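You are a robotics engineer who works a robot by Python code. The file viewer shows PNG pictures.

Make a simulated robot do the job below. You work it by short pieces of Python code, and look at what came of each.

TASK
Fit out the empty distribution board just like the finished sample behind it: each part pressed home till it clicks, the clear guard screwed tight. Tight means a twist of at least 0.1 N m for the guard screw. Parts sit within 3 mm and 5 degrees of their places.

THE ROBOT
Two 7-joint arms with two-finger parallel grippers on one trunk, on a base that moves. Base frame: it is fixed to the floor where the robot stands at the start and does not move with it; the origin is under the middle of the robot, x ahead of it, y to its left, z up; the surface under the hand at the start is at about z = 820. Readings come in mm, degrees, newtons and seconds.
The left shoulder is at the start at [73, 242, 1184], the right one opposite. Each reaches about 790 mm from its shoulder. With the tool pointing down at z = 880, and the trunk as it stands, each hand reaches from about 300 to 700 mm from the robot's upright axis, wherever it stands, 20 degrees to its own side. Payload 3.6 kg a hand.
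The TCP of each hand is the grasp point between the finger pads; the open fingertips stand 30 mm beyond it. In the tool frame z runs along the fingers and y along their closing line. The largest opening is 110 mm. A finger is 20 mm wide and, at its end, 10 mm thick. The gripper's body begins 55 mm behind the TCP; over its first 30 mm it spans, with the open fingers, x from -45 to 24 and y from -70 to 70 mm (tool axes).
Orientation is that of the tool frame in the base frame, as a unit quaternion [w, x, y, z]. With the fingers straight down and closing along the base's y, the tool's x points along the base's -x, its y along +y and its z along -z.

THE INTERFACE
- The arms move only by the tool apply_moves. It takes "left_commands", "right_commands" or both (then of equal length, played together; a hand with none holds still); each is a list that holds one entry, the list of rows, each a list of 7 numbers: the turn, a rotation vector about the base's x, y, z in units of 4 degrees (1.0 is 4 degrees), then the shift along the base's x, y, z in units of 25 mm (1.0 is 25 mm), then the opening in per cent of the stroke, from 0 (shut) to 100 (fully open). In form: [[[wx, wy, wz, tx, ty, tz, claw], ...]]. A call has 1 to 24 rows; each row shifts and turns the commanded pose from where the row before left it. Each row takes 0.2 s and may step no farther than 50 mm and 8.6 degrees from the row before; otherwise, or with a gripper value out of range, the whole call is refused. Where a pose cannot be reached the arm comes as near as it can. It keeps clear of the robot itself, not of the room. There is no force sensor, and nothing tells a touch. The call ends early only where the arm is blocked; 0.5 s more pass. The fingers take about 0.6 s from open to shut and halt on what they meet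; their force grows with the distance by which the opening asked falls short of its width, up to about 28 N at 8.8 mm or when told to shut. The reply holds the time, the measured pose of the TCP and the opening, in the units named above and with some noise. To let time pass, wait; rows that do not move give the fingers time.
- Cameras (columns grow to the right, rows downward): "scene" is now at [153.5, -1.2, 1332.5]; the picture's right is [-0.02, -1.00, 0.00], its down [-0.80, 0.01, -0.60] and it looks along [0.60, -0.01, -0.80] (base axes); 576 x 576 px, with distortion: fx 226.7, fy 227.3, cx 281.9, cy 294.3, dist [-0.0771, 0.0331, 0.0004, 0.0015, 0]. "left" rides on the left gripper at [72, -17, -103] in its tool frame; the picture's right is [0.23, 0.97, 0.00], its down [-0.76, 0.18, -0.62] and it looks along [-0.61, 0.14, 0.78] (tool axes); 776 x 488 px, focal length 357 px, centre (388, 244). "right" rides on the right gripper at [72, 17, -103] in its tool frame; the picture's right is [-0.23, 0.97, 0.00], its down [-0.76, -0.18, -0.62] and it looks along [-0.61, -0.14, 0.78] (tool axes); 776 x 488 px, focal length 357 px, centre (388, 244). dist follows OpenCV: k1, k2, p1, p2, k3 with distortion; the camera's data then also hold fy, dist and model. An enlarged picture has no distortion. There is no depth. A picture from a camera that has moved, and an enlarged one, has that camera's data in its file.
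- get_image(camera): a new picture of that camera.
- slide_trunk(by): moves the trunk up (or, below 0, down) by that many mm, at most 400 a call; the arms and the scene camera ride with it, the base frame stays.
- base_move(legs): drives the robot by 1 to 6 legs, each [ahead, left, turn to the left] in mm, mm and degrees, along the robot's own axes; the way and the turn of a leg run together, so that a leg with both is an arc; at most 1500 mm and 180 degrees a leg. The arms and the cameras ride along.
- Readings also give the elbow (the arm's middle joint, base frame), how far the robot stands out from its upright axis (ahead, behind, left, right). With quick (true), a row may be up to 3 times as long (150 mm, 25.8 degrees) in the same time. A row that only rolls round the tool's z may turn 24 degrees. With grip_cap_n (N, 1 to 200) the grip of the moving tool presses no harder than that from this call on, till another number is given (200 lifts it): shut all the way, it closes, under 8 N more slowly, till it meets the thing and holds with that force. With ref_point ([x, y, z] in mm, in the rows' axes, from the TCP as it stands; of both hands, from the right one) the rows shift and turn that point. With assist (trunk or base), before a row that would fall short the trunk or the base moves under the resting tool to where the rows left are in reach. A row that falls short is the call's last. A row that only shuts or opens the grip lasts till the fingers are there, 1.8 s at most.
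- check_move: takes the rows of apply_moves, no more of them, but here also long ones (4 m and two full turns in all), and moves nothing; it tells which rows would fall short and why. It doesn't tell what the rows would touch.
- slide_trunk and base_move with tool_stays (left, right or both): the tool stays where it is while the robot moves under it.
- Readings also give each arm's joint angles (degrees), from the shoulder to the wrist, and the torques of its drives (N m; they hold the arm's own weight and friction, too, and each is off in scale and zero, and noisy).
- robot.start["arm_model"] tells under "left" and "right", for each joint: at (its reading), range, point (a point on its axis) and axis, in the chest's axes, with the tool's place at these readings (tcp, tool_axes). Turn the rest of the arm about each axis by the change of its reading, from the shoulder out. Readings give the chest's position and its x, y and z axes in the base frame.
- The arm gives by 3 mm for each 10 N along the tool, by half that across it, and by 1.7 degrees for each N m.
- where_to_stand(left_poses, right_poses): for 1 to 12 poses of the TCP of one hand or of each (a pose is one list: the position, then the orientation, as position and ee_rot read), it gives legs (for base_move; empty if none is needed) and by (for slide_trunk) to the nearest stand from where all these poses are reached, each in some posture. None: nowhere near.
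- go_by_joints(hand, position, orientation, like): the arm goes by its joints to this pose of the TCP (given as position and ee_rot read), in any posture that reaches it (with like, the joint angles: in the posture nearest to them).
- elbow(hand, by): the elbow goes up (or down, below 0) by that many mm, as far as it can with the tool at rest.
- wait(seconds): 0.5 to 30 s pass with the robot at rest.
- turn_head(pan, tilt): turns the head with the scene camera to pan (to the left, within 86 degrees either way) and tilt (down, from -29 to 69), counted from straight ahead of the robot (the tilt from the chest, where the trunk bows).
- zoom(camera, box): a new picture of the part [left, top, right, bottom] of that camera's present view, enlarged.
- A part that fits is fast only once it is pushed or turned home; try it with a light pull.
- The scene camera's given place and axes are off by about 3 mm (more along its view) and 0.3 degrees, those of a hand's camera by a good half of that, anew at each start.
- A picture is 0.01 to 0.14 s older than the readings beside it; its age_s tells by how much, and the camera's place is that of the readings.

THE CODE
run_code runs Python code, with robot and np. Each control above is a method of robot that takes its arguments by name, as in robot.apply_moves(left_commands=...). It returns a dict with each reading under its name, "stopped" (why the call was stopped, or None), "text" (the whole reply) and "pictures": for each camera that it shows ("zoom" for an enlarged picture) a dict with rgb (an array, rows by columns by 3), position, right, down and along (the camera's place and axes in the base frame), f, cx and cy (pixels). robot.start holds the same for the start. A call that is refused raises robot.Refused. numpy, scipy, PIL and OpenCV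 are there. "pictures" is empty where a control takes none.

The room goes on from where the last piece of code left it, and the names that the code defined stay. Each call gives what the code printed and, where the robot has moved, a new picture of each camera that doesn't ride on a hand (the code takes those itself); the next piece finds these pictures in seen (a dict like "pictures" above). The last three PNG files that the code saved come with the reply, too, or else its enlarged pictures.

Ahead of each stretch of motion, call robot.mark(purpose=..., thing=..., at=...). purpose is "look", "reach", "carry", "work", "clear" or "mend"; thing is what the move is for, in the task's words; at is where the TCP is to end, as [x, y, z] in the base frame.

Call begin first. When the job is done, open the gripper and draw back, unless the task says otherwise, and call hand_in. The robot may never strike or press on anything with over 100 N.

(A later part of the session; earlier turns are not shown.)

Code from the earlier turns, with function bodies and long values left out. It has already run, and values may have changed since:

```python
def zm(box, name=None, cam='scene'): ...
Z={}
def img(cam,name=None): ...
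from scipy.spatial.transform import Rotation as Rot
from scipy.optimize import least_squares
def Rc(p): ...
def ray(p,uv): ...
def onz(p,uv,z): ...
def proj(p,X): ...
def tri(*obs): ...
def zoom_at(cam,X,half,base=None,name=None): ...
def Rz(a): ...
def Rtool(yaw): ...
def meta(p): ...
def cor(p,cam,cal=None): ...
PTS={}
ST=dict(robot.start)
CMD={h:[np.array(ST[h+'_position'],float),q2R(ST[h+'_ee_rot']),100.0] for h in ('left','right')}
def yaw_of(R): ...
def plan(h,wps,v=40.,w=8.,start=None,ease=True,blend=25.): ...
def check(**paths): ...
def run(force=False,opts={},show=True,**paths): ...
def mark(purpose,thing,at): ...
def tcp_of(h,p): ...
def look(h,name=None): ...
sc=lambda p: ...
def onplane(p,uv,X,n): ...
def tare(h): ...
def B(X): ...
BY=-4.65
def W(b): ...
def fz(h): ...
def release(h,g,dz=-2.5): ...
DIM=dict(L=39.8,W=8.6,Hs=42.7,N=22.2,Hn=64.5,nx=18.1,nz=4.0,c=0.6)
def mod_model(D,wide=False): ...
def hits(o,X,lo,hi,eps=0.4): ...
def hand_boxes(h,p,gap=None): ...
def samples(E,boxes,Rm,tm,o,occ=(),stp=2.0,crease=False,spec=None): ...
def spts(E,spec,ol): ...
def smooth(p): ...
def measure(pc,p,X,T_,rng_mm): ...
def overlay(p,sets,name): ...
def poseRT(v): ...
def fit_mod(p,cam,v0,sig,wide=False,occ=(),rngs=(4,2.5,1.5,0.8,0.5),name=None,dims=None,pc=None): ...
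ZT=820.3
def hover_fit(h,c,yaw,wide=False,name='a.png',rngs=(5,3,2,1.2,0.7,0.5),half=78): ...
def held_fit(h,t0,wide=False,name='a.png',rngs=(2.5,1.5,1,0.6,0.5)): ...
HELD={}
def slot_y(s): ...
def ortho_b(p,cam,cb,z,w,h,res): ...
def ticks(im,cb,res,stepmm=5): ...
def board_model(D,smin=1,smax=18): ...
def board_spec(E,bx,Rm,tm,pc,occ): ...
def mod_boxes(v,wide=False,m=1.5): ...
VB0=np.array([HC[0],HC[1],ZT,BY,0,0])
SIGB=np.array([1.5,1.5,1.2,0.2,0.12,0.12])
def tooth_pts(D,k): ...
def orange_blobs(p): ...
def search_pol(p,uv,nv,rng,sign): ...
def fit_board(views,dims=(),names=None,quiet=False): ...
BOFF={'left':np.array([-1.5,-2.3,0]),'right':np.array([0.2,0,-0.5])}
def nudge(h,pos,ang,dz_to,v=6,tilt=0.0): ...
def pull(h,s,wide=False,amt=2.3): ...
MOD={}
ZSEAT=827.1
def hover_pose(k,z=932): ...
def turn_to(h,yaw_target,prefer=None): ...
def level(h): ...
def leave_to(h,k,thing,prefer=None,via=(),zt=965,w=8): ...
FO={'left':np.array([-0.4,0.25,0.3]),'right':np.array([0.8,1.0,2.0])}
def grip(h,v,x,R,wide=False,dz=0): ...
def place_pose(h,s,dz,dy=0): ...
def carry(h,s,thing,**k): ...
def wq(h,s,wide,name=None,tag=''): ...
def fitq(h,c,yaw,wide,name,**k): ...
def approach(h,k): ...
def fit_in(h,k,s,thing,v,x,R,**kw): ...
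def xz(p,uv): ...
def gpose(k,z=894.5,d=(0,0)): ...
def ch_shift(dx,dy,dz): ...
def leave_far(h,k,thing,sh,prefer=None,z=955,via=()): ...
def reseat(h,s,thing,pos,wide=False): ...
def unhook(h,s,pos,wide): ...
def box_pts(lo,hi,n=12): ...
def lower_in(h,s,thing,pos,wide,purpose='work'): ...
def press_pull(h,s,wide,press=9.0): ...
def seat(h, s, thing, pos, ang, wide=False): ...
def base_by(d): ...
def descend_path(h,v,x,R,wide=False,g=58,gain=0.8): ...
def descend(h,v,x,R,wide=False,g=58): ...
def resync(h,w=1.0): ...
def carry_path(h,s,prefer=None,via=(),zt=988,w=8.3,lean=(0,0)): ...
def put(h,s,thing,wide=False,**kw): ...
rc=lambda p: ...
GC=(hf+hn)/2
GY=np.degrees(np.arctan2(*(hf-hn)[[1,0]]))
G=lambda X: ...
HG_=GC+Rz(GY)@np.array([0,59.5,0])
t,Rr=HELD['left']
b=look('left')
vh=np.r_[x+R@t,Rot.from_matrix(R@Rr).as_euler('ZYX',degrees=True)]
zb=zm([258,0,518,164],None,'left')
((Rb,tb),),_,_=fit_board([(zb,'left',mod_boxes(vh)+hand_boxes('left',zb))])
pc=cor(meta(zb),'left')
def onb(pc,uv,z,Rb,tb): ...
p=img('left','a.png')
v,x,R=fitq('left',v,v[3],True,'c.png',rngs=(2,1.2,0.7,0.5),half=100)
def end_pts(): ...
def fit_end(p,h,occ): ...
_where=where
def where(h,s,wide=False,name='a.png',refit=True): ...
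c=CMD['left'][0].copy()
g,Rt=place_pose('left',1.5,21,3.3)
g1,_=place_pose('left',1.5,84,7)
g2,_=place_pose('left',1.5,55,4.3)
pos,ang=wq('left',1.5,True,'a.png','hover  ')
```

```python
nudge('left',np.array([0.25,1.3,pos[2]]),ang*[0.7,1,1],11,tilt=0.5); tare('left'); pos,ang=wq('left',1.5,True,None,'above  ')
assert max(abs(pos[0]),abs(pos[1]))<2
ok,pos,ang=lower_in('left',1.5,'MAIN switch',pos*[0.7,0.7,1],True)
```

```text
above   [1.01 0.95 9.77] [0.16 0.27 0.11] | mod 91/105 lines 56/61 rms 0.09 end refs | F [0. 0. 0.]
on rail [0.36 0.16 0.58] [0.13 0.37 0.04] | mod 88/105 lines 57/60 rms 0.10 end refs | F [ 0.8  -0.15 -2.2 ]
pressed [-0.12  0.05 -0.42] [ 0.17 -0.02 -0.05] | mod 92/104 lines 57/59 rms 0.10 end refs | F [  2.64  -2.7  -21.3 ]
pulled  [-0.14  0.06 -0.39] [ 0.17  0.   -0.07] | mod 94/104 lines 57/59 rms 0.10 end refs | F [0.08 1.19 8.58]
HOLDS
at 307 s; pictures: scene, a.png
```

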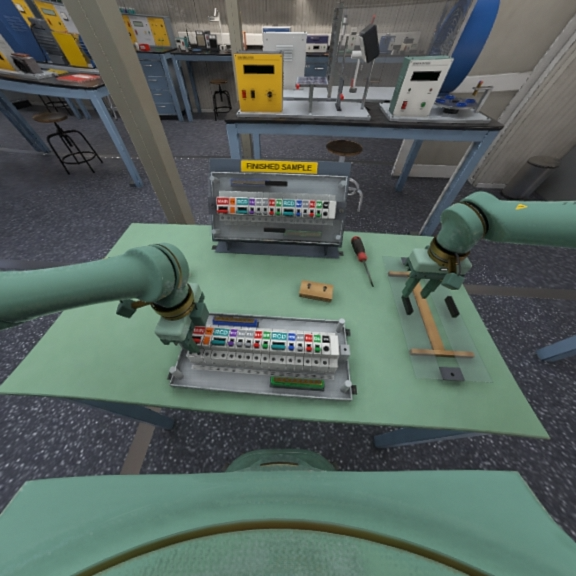

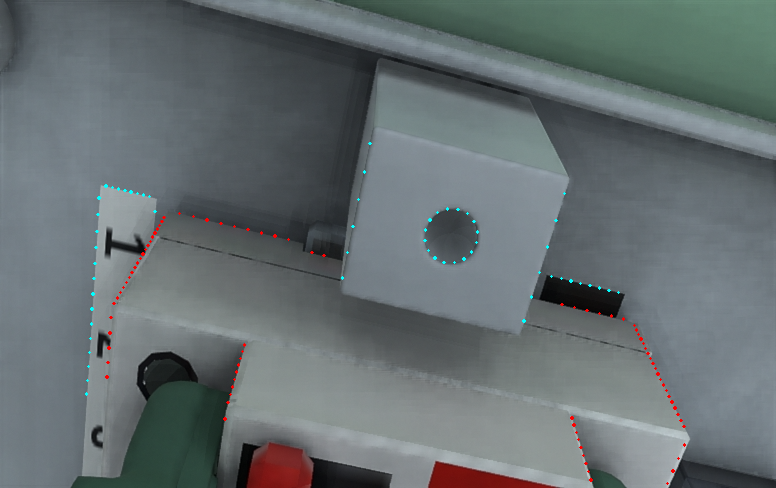

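```python
mark('clear','MAIN switch',[500,390,1000])
release('left',58,dz=-3)
c=CMD['left'][0]
run(left=plan('left',[(c*[1,1,0]+[0,0,950],None,None),(np.array([500,390,1000.]),None,None)],blend=14))
S4=img('scene'); Z['row1']=zoom_at('scene',W([0,85,860]),48,S4,'a.png'); Z['row2']=zoom_at('scene',W([0,-85,860]),48,S4,'b.png'); HL9=look('left','c.png')
```

```text
left t 310.1 [ 501.1  387.6 1001.1] err [ 1.1 -2.4  1.1] yaw -94.62 roterr [0.14 0.01 0.15] gap 58.3 
   q [  88.   70.  -76.  123.  129. -117.   -2.] tau [10.42  1.23  5.68  0.49 -0.07 -0.11  0.03]
at 310 s; pictures: scene, a.png, b.png, c.png
```

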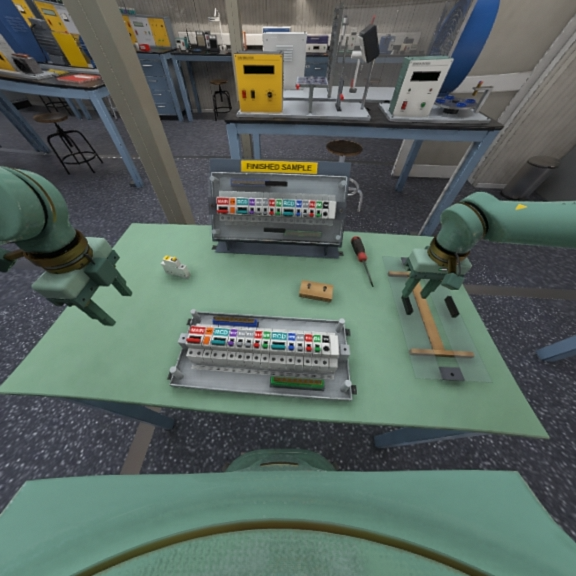

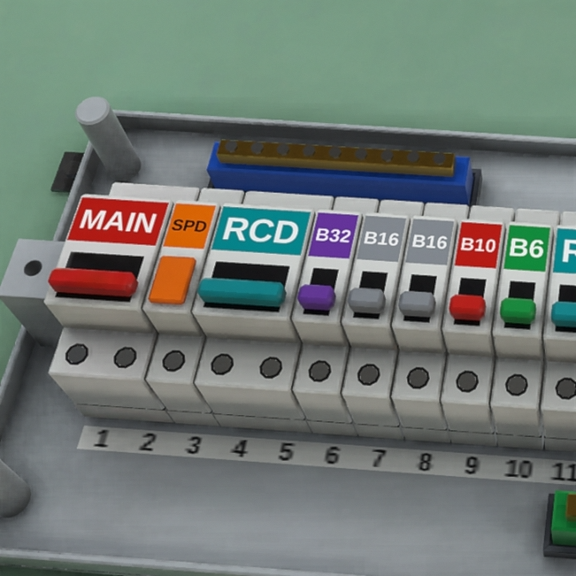

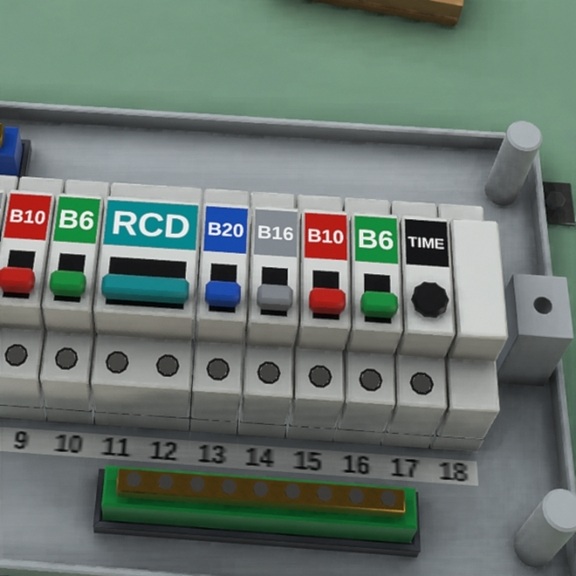

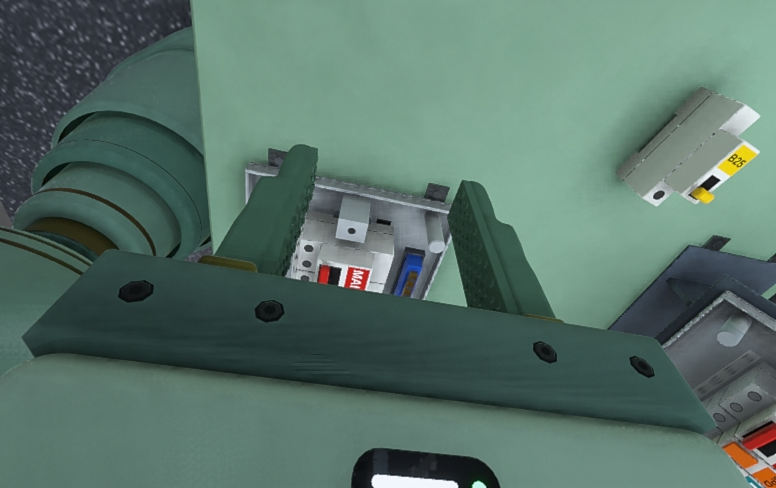

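```python
def box_model(lo,hi,c):
    lo=np.array(lo,float);hi=np.array(hi,float);E=[];I=np.eye(3)
    for ax in range(3):
        o=[i for i in range(3) if i!=ax]
        for a in (0,1):
            for b in (0,1):
                p0=np.zeros(3);p0[o[0]]=(lo,hi)[a][o[0]];p0[o[1]]=(lo,hi)[b][o[1]];p1=p0.copy();p0[ax]=lo[ax];p1[ax]=hi[ax]
                E.append((p0,p1,I[o[0]]*(2*a-1),I[o[1]]*(2*b-1),0.0 if (ax!=2 and b==0) else c))
    return E,[(lo,hi)]
def fit_obj(views,model,v0,sig,rngs=(3,2,1.2,0.7,0.5),names=None,par0=(),psig=1.5):
    v=np.r_[v0,par0].astype(float); v0=v.copy(); sig=np.r_[sig,[psig]*len(par0)]; pcs=[cor(meta(p),c) for p,c,_ in views]
    for rng in rngs:
        E,bx=model(v[6:]); Rm,tm=poseRT(v); dat=[]
        for (p,c,occ),pc in zip(views,pcs):
            o=pc['position']; spec=samples(E,bx,Rm,tm,o,occ,stp=2.0); X,T_=spts(E,spec,Rm.T@(o-tm)); dat.append((spec,X)+measure(pc,p,X@Rm.T+tm,T_@Rm.T,rng))
        def errs(x):
            Rm,tm=poseRT(x); out=[]
            for (spec,X,m,nv,ok,ppm),pc in zip(dat,pcs):
                if len(par0): X=spts(model(x[6:])[0],spec,Rm.T@(pc['position']-tm))[0]
                uv=proj(pc,X@Rm.T+tm); out.append((((uv-m)*nv).sum(1)[ok]/ppm,uv))
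            return out
        def res(x):
            e=np.concatenate([a for a,_ in errs(x)]); s_=max(rng/4,0.12); return np.r_[np.sign(e)*np.sqrt(np.log1p((e/s_)**2))*s_/0.25,(x-v0)/sig]
        v=least_squares(res,v,max_nfev=15).x
    for k,(e,uv) in enumerate(errs(v)):
        print('inl %d/%d'%((abs(e)<0.3).sum(),len(uv)),end=' ')
        if names and names[k]: overlay(views[k][0],[(uv,(255,0,0))],names[k])
    print(v); return v
def handles(par):
    L,w,hh,yc=par if len(par) else HP; E=[];bx=[]
    for s in (1,-1):
        e,b=box_model([-L,s*yc-w,0],[L,s*yc+w,hh],1.8); E+=e; bx+=b
    return E,bx
HP=(30,6,18,59.5)
b=look('right'); zz=zm([100,50,460,276],None,'right')
vg=fit_obj([(zz,'right',hand_boxes('right',zz))],handles,[*GC,GY,0,0],np.array([3,3,1,0.5,0.1,0.1]),names=['a.png'],par0=HP)
x,R=tcp_of('right',zz); Rm,tm=poseRT(vg); print('handle in tool',R.T@(tm+Rm@np.array([0,vg[9],0])-x)-FO['right'],vg[3]-yaw_of(R))
```

```text
inl 151/164 [ 585.95 -326.68  837.11   -4.81   -0.03   -0.03   30.12    5.49   18.83   60.32]
handle in tool [ 1.19  0.76 74.7 ] -0.44677833242654774
at 310 s; pictures: a.png
```

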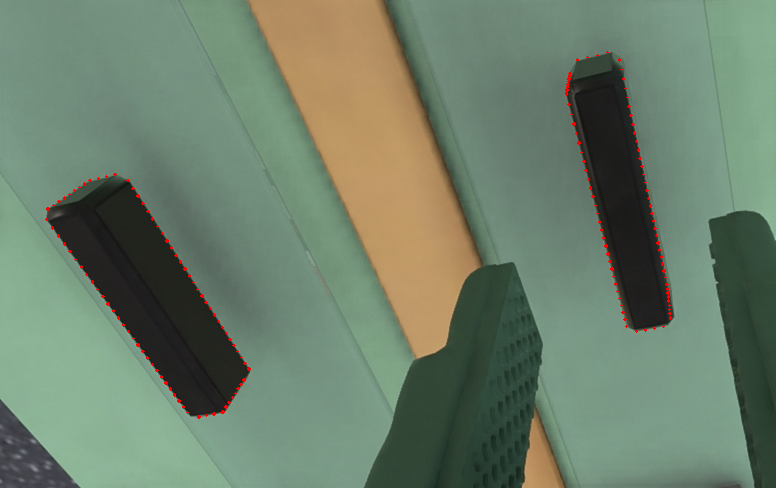

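```python
HP=(30.1,5.6,18.7,60.2)
d=R@np.array([1.0,0.5,42.2]); c=CMD['right'][0]
mark('reach','clear guard',c+d)
run(right=plan('right',[(c+d*[1,1,0.3],('z',-0.3),30),(c+d,None,None)],v=14,blend=0))
b=look('right'); zz=zm([20,50,480,339],None,'right')
vg=fit_obj([(zz,'right',hand_boxes('right',zz))],handles,vg[:6],np.array([3,3,1,0.5,0.1,0.1]),names=['a.png'])
x,R=tcp_of('right',zz); Rm,tm=poseRT(vg); print('handle in tool',R.T@(tm+Rm@np.array([0,HP[3],0])-x)-FO['right'],vg[3]-yaw_of(R),R[:,2])
```

```text
right t 311.6 [ 590.8 -267.2  870.4] err [-0.07 -1.62 -2.41] yaw -4.93 roterr [0.37 0.56 0.02] gap 30.2 
   q [ 107.   54. -125.   95. -107.   73. -157.] tau [14.61 -0.05  7.01  0.18  0.03 -0.02 -0.19]
inl 121/164 [ 585.67 -327.63  836.66   -5.06   -0.02   -0.16]
handle in tool [-0.61 -0.42 31.96] -0.028589124091663365 [-0.01  0.01 -1.  ]
at 312 s; pictures: scene, a.png
```

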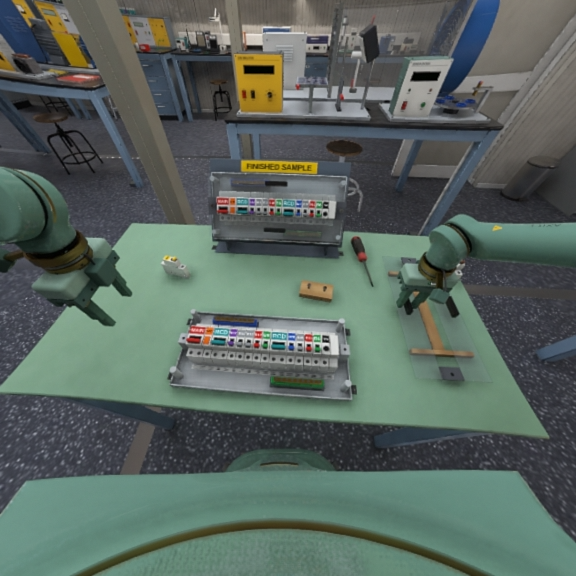

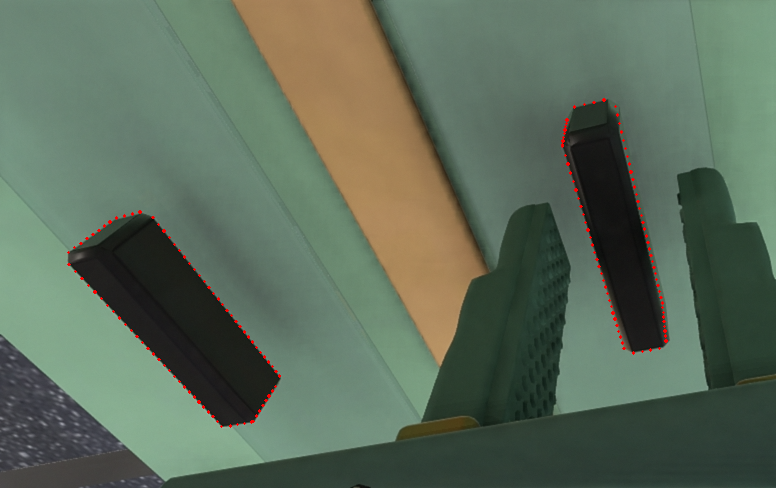

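```python
run(right=plan('right',[(None,None,0)])); tare('right')
mark('carry','clear guard',W([60,0,904.5]))
c=CMD['right'][0]
run(right=plan('right',[(c+[0,0,85],None,None)],v=17))
b=look('right'); x,R=tcp_of('right',b); zz=zm([20,50,480,339],None,'right')
vg=fit_obj([(zz,'right',hand_boxes('right',zz))],handles,[*(vg[:3]+[0,0,84]),vg[3],0,0],np.array([3,3,3,0.5,2,2]),rngs=(6,4,2,1.2,0.7),names=['a.png'])
Rm,tm=poseRT(vg); print('handle in tool',R.T@(tm+Rm@np.array([0,HP[3],0])-x)-FO['right'],vg[3]-yaw_of(R),R[:,2],fz('right'))
Z['g5']=zm([385,235,500,350],'b.png')
```

```text
right t 312.1 [ 591.  -267.4  871.6] err [ 0.13 -1.82 -1.21] yaw -4.93 roterr [0.37 0.56 0.02] gap 11.6 
   q [ 107.   54. -125.   96. -107.   73. -156.] tau [14.46 -0.61  6.79 -0.06 -0.08  0.   -0.09]
right t 313.7 [ 591.9 -267.9  955.5] err [ 1.03 -2.32 -2.31] yaw -5.05 roterr [ 0.6   0.66 -0.1 ] gap 11.6 
   q [ 118.   57. -124.  100. -106.   85. -162.] tau [14.49 -2.66  8.34 -0.85 -0.03 -0.07 -0.16]
inl 104/117 [ 586.86 -327.46  920.37   -5.25    0.22   -0.07]
handle in tool [-1.47 -1.07 33.92] -0.2379946125383281 [-0.01  0.01 -1.  ] [1.65 2.28 0.65]
at 314 s; pictures: scene, a.png, b.png
```

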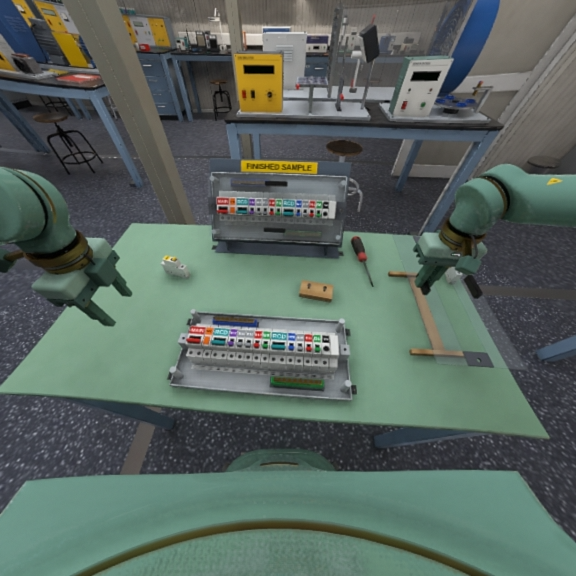

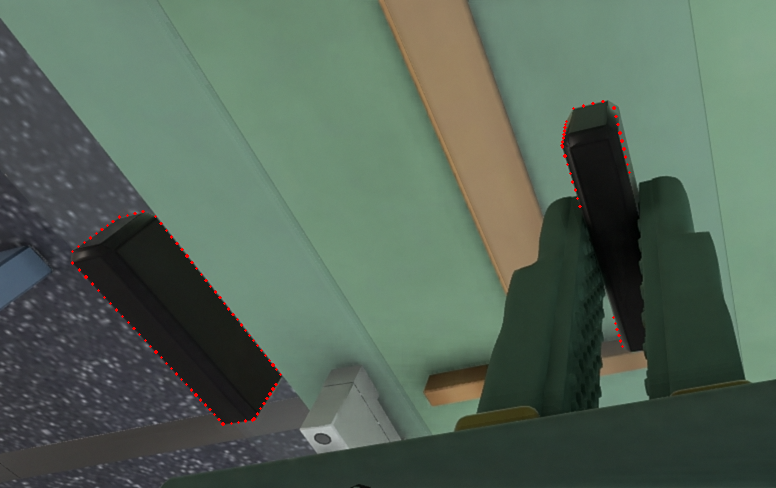

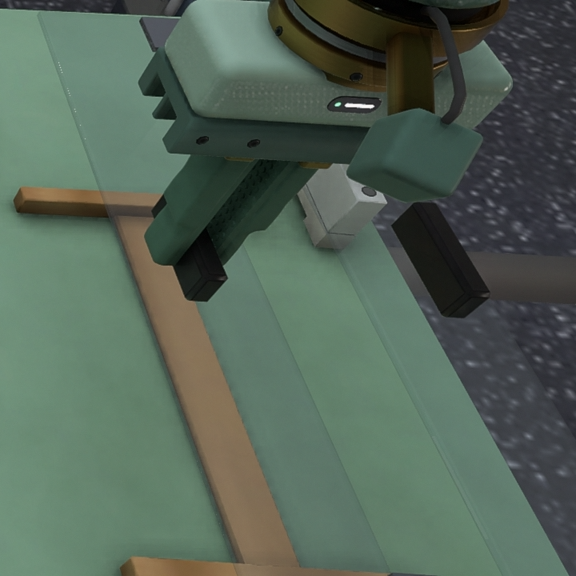

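```python
tG=np.array([0.5,-60.2,33.5])+[0,1.0,0]   # guard centre (top face) in the tool frame
def gt(c,yaw): return np.array(c,float)-Rtool(yaw)@tG
HCw=W([0,0,0])
wps=[(gt([545,-180,928],-52),('z',-47),None),(gt([482,40,928],BY-90),Rtool(BY-90),None),(gt([HCw[0],HCw[1],926],BY-90),None,None),(gt([HCw[0],HCw[1],906],BY-90),None,None)]
pth=plan('right',wps,v=32,w=6.5,blend=14); print(len(pth))
cs=np.array([[sx*191,sy*85,0] for sx in (1,-1) for sy in (1,-1)])
for p_,R_,_ in pth[::2]:
    X=(cs+tG)@R_.T+p_; print(X[:,:2].round().tolist(),X[0,2].round())
print(check(right=pth))
```

```text
18
[[405.0, -205.0], [381.0, -373.0], [783.0, -259.0], [759.0, -427.0]] 925.0
[[421.0, -132.0], [361.0, -291.0], [778.0, -268.0], [718.0, -427.0]] 926.0
[[446.0, -64.0], [352.0, -206.0], [764.0, -275.0], [670.0, -417.0]] 927.0
[[478.0, -2.0], [355.0, -119.0], [742.0, -278.0], [619.0, -396.0]] 928.0
[[507.0, 63.0], [361.0, -24.0], [704.0, -264.0], [558.0, -352.0]] 928.0
[[533.0, 129.0], [371.0, 76.0], [652.0, -234.0], [491.0, -287.0]] 928.0
[[560.0, 185.0], [391.0, 169.0], [597.0, -195.0], [428.0, -211.0]] 928.0
[[581.0, 236.0], [411.0, 250.0], [550.0, -145.0], [380.0, -131.0]] 928.0
[[573.0, 291.0], [404.0, 305.0], [542.0, -89.0], [373.0, -76.0]] 920.0
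every row is in reach
at 314 s; pictures: scene
```

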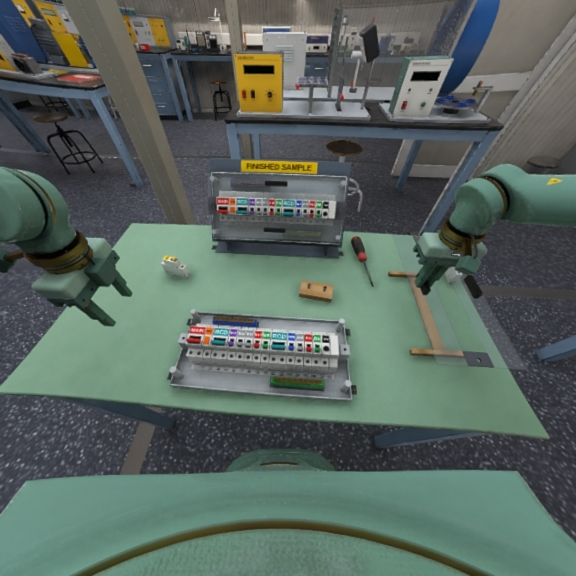

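```python
run(right=pth)
S5=img('scene'); Z['gl']=zoom_at('scene',W([0,172,895]),26,S5,'a.png'); Z['gr']=zoom_at('scene',W([0,-172,895]),26,S5,'b.png')
bl_=look('left'); Z['gL']=zoom_at('left',W([0,175,892]),45,bl_,'c.png')
```

```text
right t 317.9 [531.  103.4 936.9] err [-0.7  -0.44 -2.6 ] yaw -94.30 roterr [ 0.05 -0.73  0.35] gap 11.6 
   q [ 102.    6. -105.   95. -115.   90.  -25.] tau [15.97  1.79  8.15  0.37  0.03 -0.16 -0.1 ]
at 318 s; pictures: scene, a.png, b.png, c.png
```

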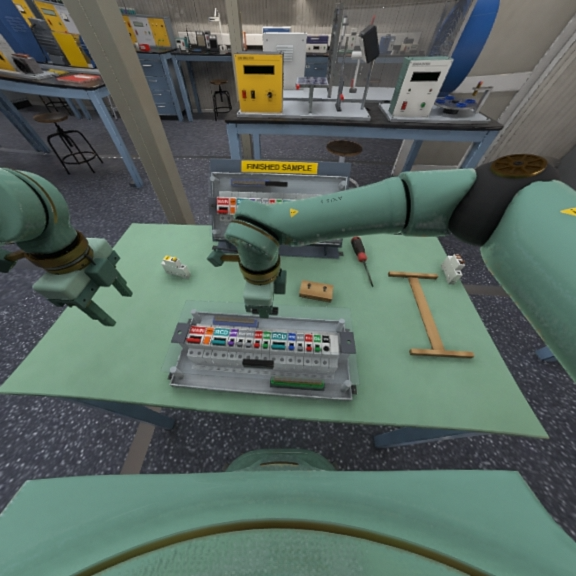

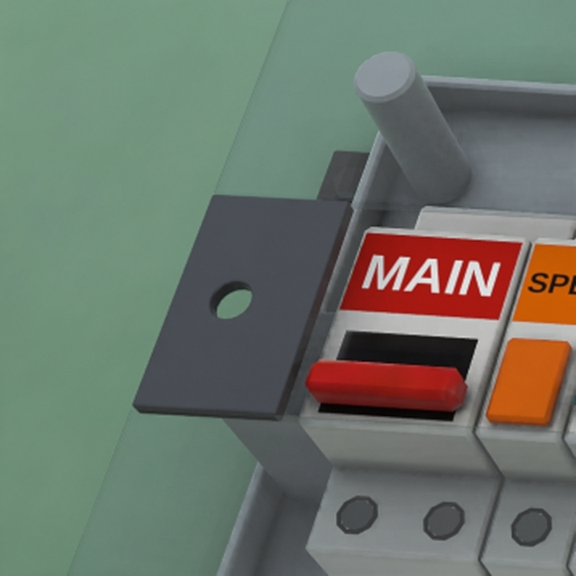

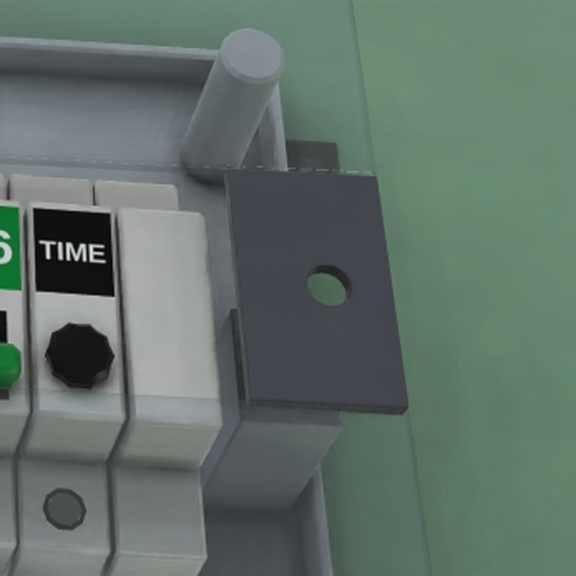

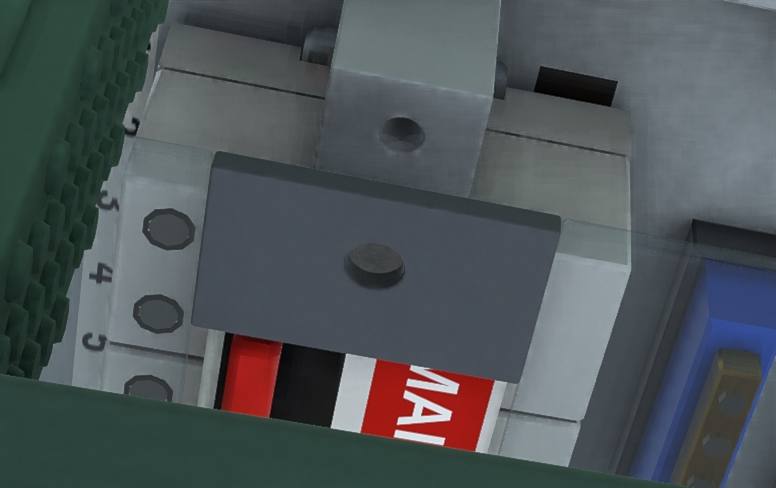

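```python
ZP=870.4
pL_=onz(sc(Z['row1']),(33,268),ZP); pR_=onz(sc(Z['row2']),(542,304.5),ZP); print('posts',B(pL_),B(pR_),np.linalg.norm(pL_-pR_))
lc=cor(meta(Z['gL']),'left'); sh=pL_-onz(lc,(402,134),ZP); print('left cam shift',sh); lc['position']=lc['position']+sh
gL_,e=tri((sc(Z['gl']),(231,300)),(lc,(374,265))); print('guard L hole',B(gL_)-B(pL_),e)
o,d=ray(sc(Z['gr']),(329,285)); DH=np.linalg.norm(pL_-pR_)
ts=np.linspace(400,600,4001); t=ts[np.argmin(np.abs(np.linalg.norm(o+np.outer(ts,d)-gL_,axis=1)-DH))]; print('guard R hole by length',B(o+t*d)-B(pR_))
for z_ in (902,904,906): print(z_,B(onz(sc(Z['gr']),(329,285),z_))-B(pR_),B(onz(sc(Z['gl']),(231,300),z_))-B(pL_))
b=look('right','b.png'); x,R=tcp_of('right',b); zz=zm([20,50,480,339],None,'right')
vg=fit_obj([(zz,'right',hand_boxes('right',zz))],handles,[*(x+R@(tG+[-1,0,2])),yaw_of(R),0,0],np.array([3,3,3,0.5,2,2]),rngs=(4,2,1.2,0.7),names=['a.png']); print(x,R[:,2])
S5z=zoom_at('scene',W([0,0,900]),60,S5,'c.png')
```

```text
posts [ -0.06 179.61 870.4 ] [   0.1  -179.45  870.4 ] 359.05650217504143
left cam shift [-0.85  1.7   0.  ]
guard L hole [-1.24 -1.05 29.41] [0.09 0.09]
guard R hole by length [ 1.24 -1.02 33.7 ]
902 [ 2.28 -1.63 31.6 ] [-2.2  -2.25 31.6 ]
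904 [ 1.29 -1.05 33.6 ] [-3.17 -3.34 33.6 ]
906 [ 0.3  -0.46 35.6 ] [-4.14 -4.43 35.6 ]
inl 105/117 [471.9  108.75 899.49 -94.65  -0.12  -0.1 ]
[531.82 104.85 936.57] [ 0.01  0.   -1.  ]
at 318 s; pictures: b.png, a.png, c.png
```

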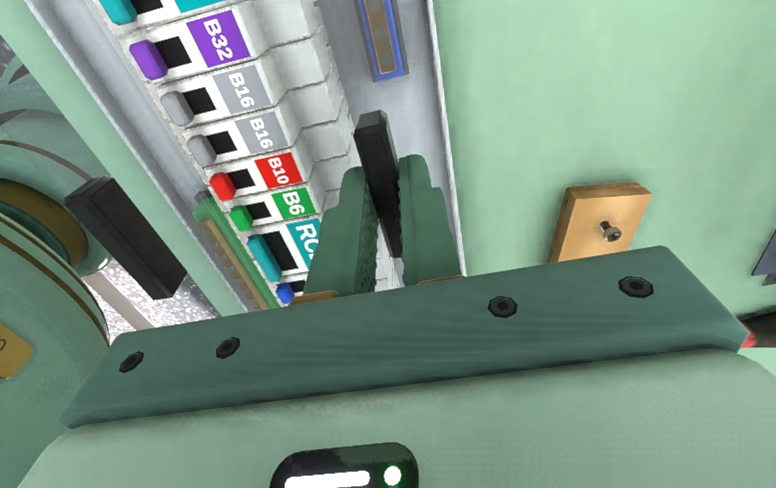

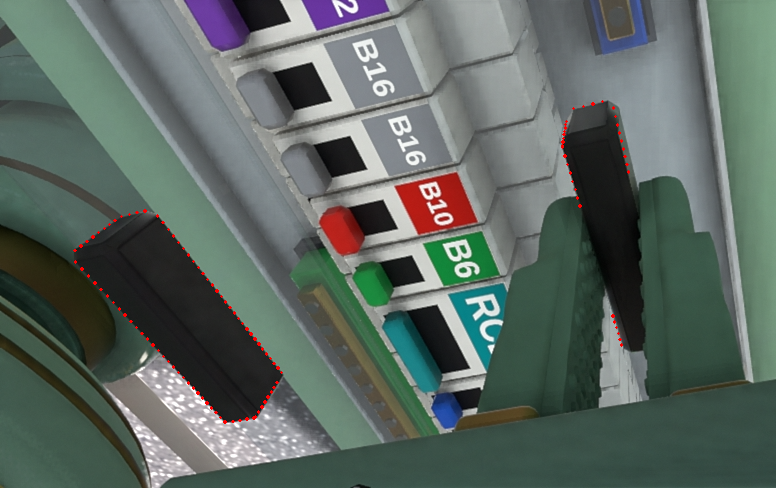

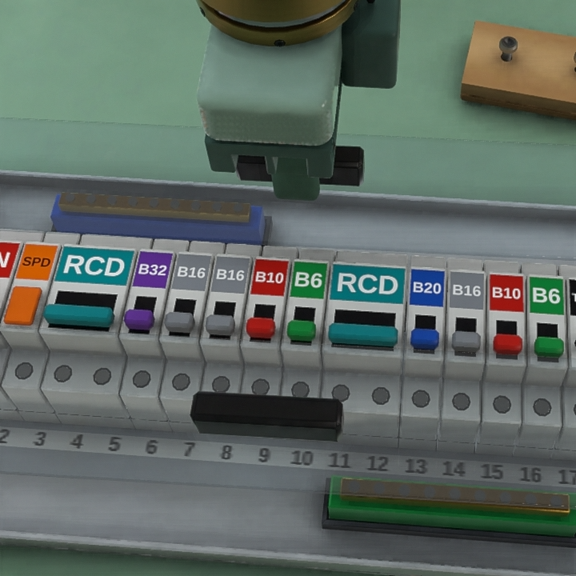

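```python
def gmove(dxyz,rv,v=3,first=0.4):
    c,Rc_,_=CMD['right']; ctr=c+Rc_@tG; Rn=Rot.from_rotvec(Rz(BY)@np.radians(rv)).as_matrix()@Rc_; d=Rz(BY)@np.array(dxyz,float)
    p1=ctr+d-Rn@tG
    run(right=plan('right',[(p1-[0,0,d[2]*(1-first)],Rn,None),(p1,None,None)],v=v,blend=0,ease=False),show=False)
def gshots():
    S=img('scene'); Z['gl']=zoom_at('scene',W([0,172,885]),26,S,'a.png'); Z['gr']=zoom_at('scene',W([0,-172,885]),26,S,'b.png'); Z['gL']=zoom_at('left',W([0,175,882]),45,look('left'),'c.png')
    print(ST['right_position'],CMD['right'][0],fz('right'))
gmove([-0.1,0.9,-4.5],[0.35,0,-0.38],v=1.5); tare('right'); gshots()
```

```text
[531.3, 103.0, 933.2] [531.62 104.15 935.  ] [0. 0. 0.]
at 319 s; pictures: scene, a.png, b.png, c.png
```

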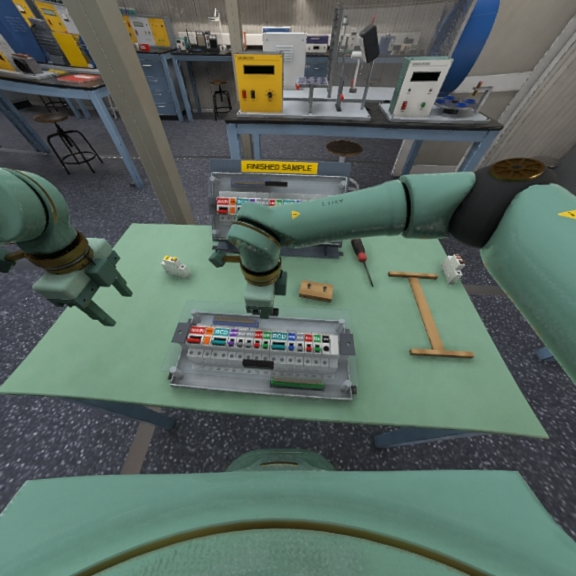

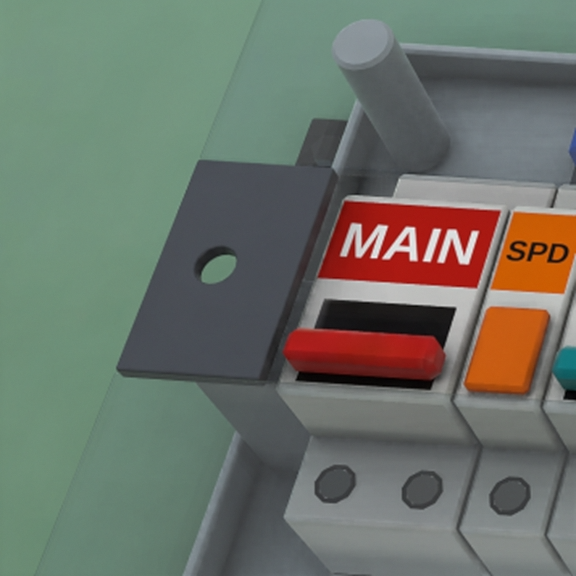

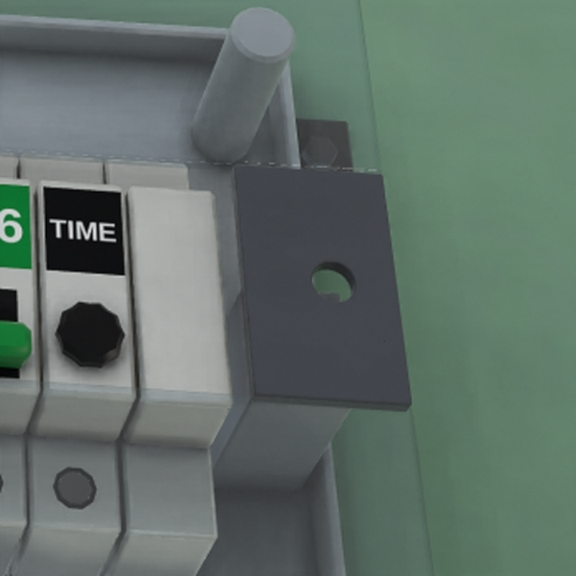

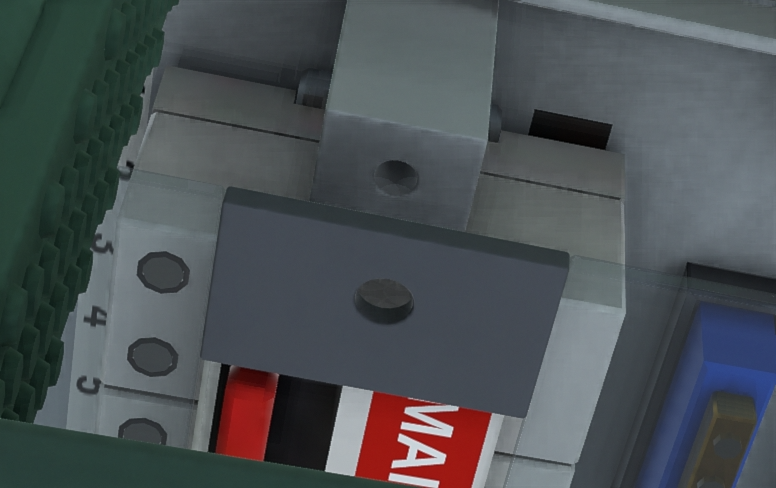

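```python
def gmeas(uL,uR,uPost,uHole):
    lc=cor(meta(Z['gL']),'left'); lc['position']=lc['position']+(pL_-onz(lc,uPost,ZP) if uPost else sh)
    gL_,e=tri((sc(Z['gl']),uL),(lc,uHole)); o,d=ray(sc(Z['gr']),uR)
    t=ts[np.argmin(np.abs(np.linalg.norm(o+np.outer(ts,d)-gL_,axis=1)-DH))]
    a,b=B(gL_)-B(pL_),B(o+t*d)-B(pR_); print('L',a,e,'R',b); return a,b
a,b=gmeas((215.5,265),(333.5,282.5),(396,177.5),(384,301))
```

```text
L [ 0.72 -1.1  27.13] [0.01 0.01] R [ 0.   -1.1  28.19]
at 319 s; pictures: none, as the robot has not moved
```

```python
gmove([-0.3,1.2,-10],[0.1,0,0.08],v=1.6,first=0.15); gshots()
```

```text
[533.0, 102.6, 923.8] [531.42 105.4  924.99] [ 0.86 -0.52  1.11]
at 321 s; pictures: scene, a.png, b.png, c.png
```

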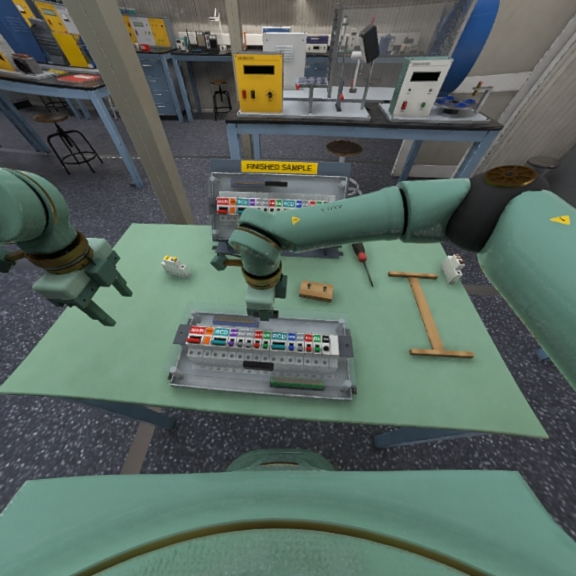

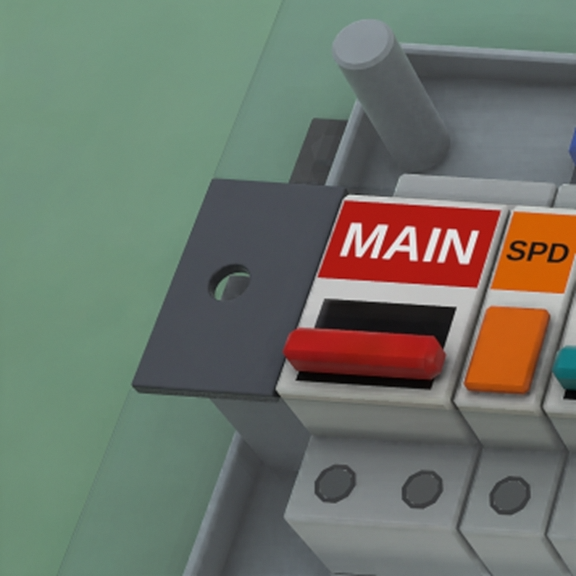

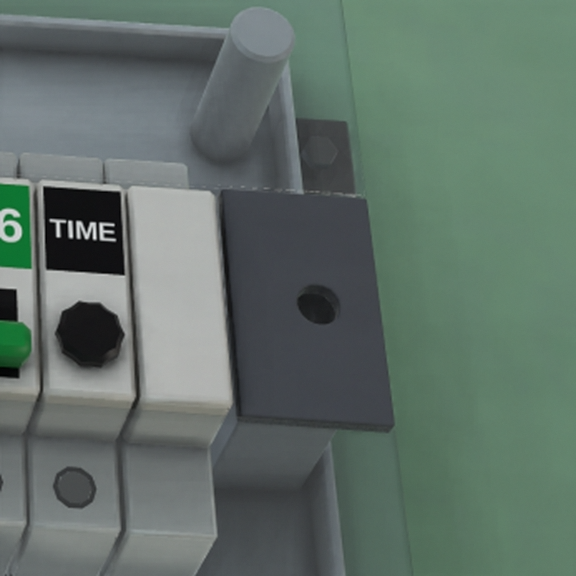

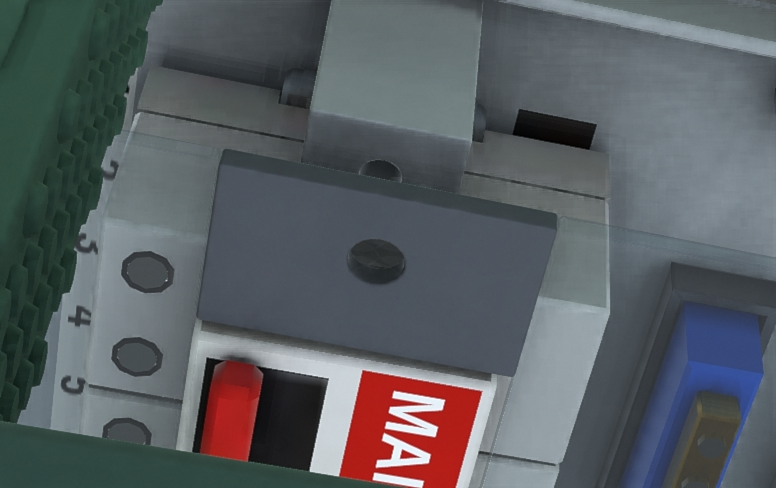

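```python
a,b=gmeas((229.5,283),(319,304.5),(380,177.5),(377,261))
gmove([-(a[0]+b[0])/2*0.6,-(a[1]+b[1])/2*0.6,-((a[2]+b[2])/2-1.8)],[0,0,0],v=2.2,first=0.3); gshots()
```

```text
L [ 1.15 -0.71 18.54] [0.1 0.1] R [ 0.04 -0.71 18.06]
[531.8, 105.7, 909.8] [531.1  105.85 908.49] [ 0.66  0.46 -3.82]
at 323 s; pictures: scene, a.png, b.png, c.png
```

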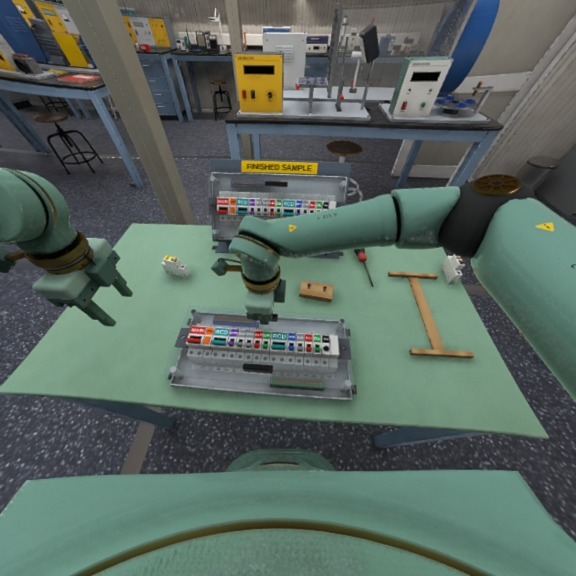

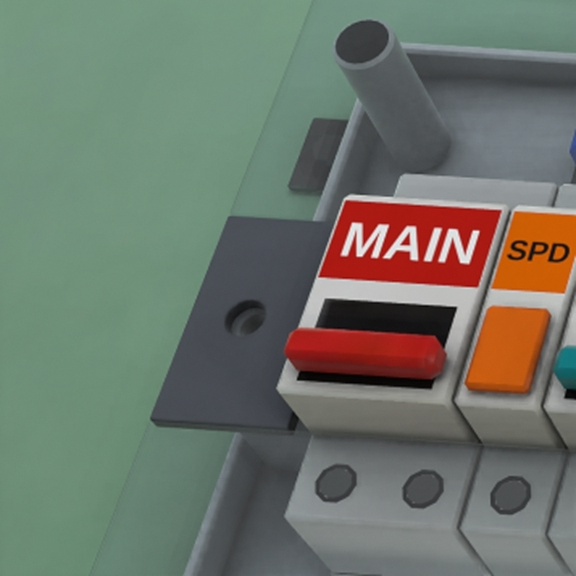

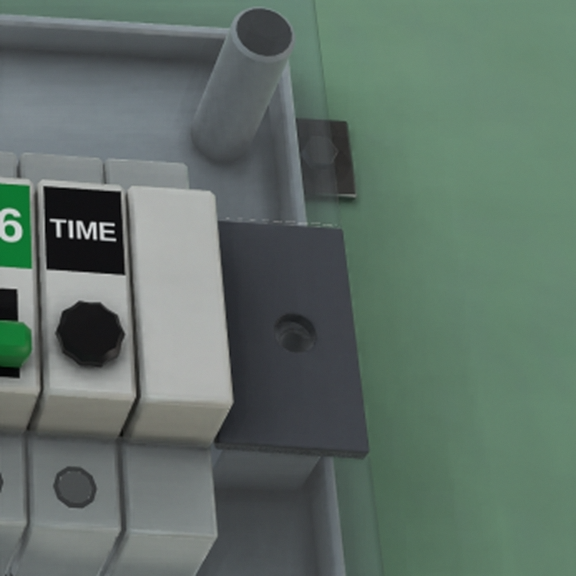

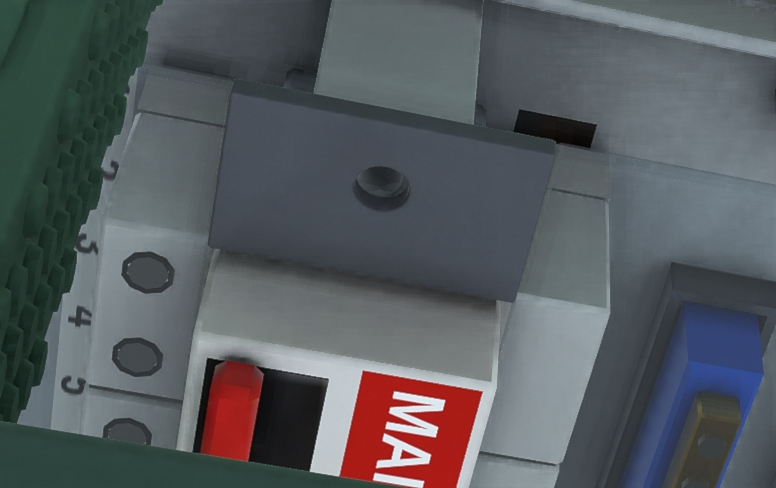

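```python
a,b=gmeas((244.5,318),(296,333),(380,177.5),(382,188))
for z_ in (872.9,873.4): print(B(onz(sc(Z['gr']),(296,333),z_))-B(pR_),B(onz(sc(Z['gl']),(244.5,318),z_))-B(pL_))
S=img('scene'); Z['a']=zoom_at('scene',W([-72,178,872]),16,S,'a.png'); Z['b_']=zoom_at('scene',W([-72,-178,872]),16,S,'b.png'); Z['c_']=zoom_at('scene',PTS['scr1']*0.5+PTS['scr2']*0.5,18,S,'c.png')
```

```text
L [0.3  1.21 3.98] [0.14 0.14] R [-0.98  1.22  6.58]
[0.9  0.12 2.5 ] [0.84 1.99 2.5 ]
[0.67 0.26 3.  ] [0.61 1.73 3.  ]
at 323 s; pictures: a.png, b.png, c.png
```

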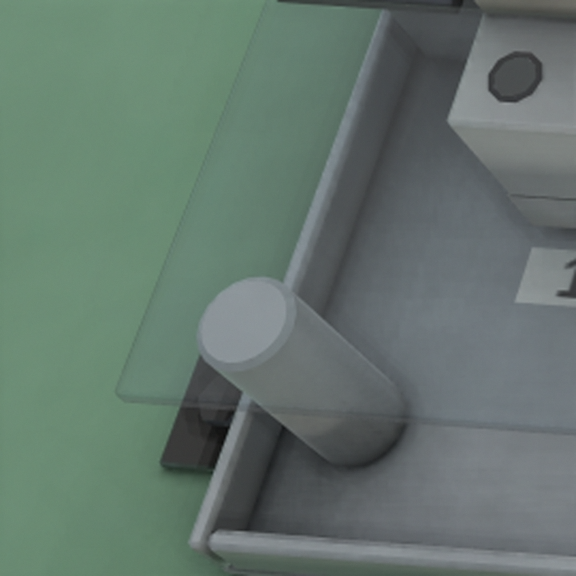

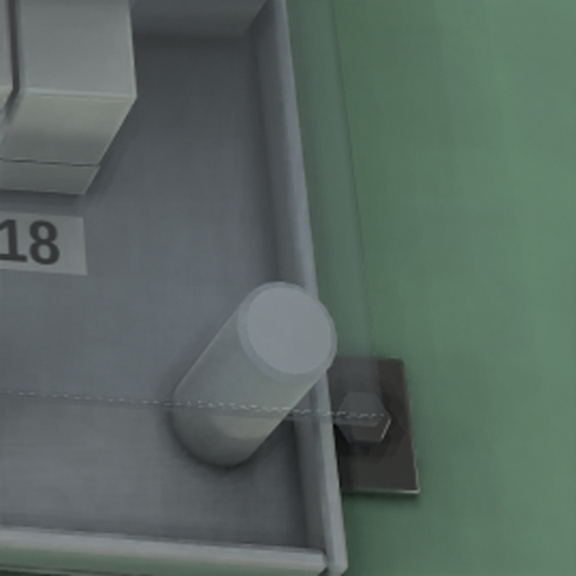

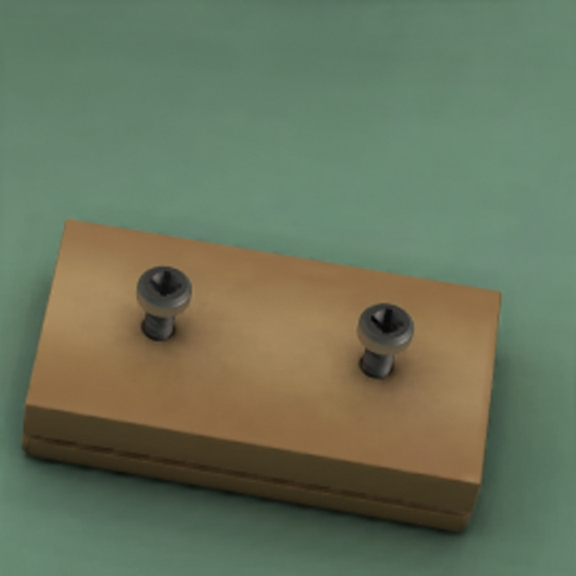

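```python
run(right=[(CMD['right'][0]+Rz(BY)@np.array([-0.2,-1.0,0.3]),CMD['right'][1],CMD['right'][2])],show=False); gshots()
```

```text
[530.2, 103.9, 908.7] [530.82 104.87 908.79] [-0.27 -1.43 -3.23]
at 323 s; pictures: scene, a.png, b.png, c.png
```

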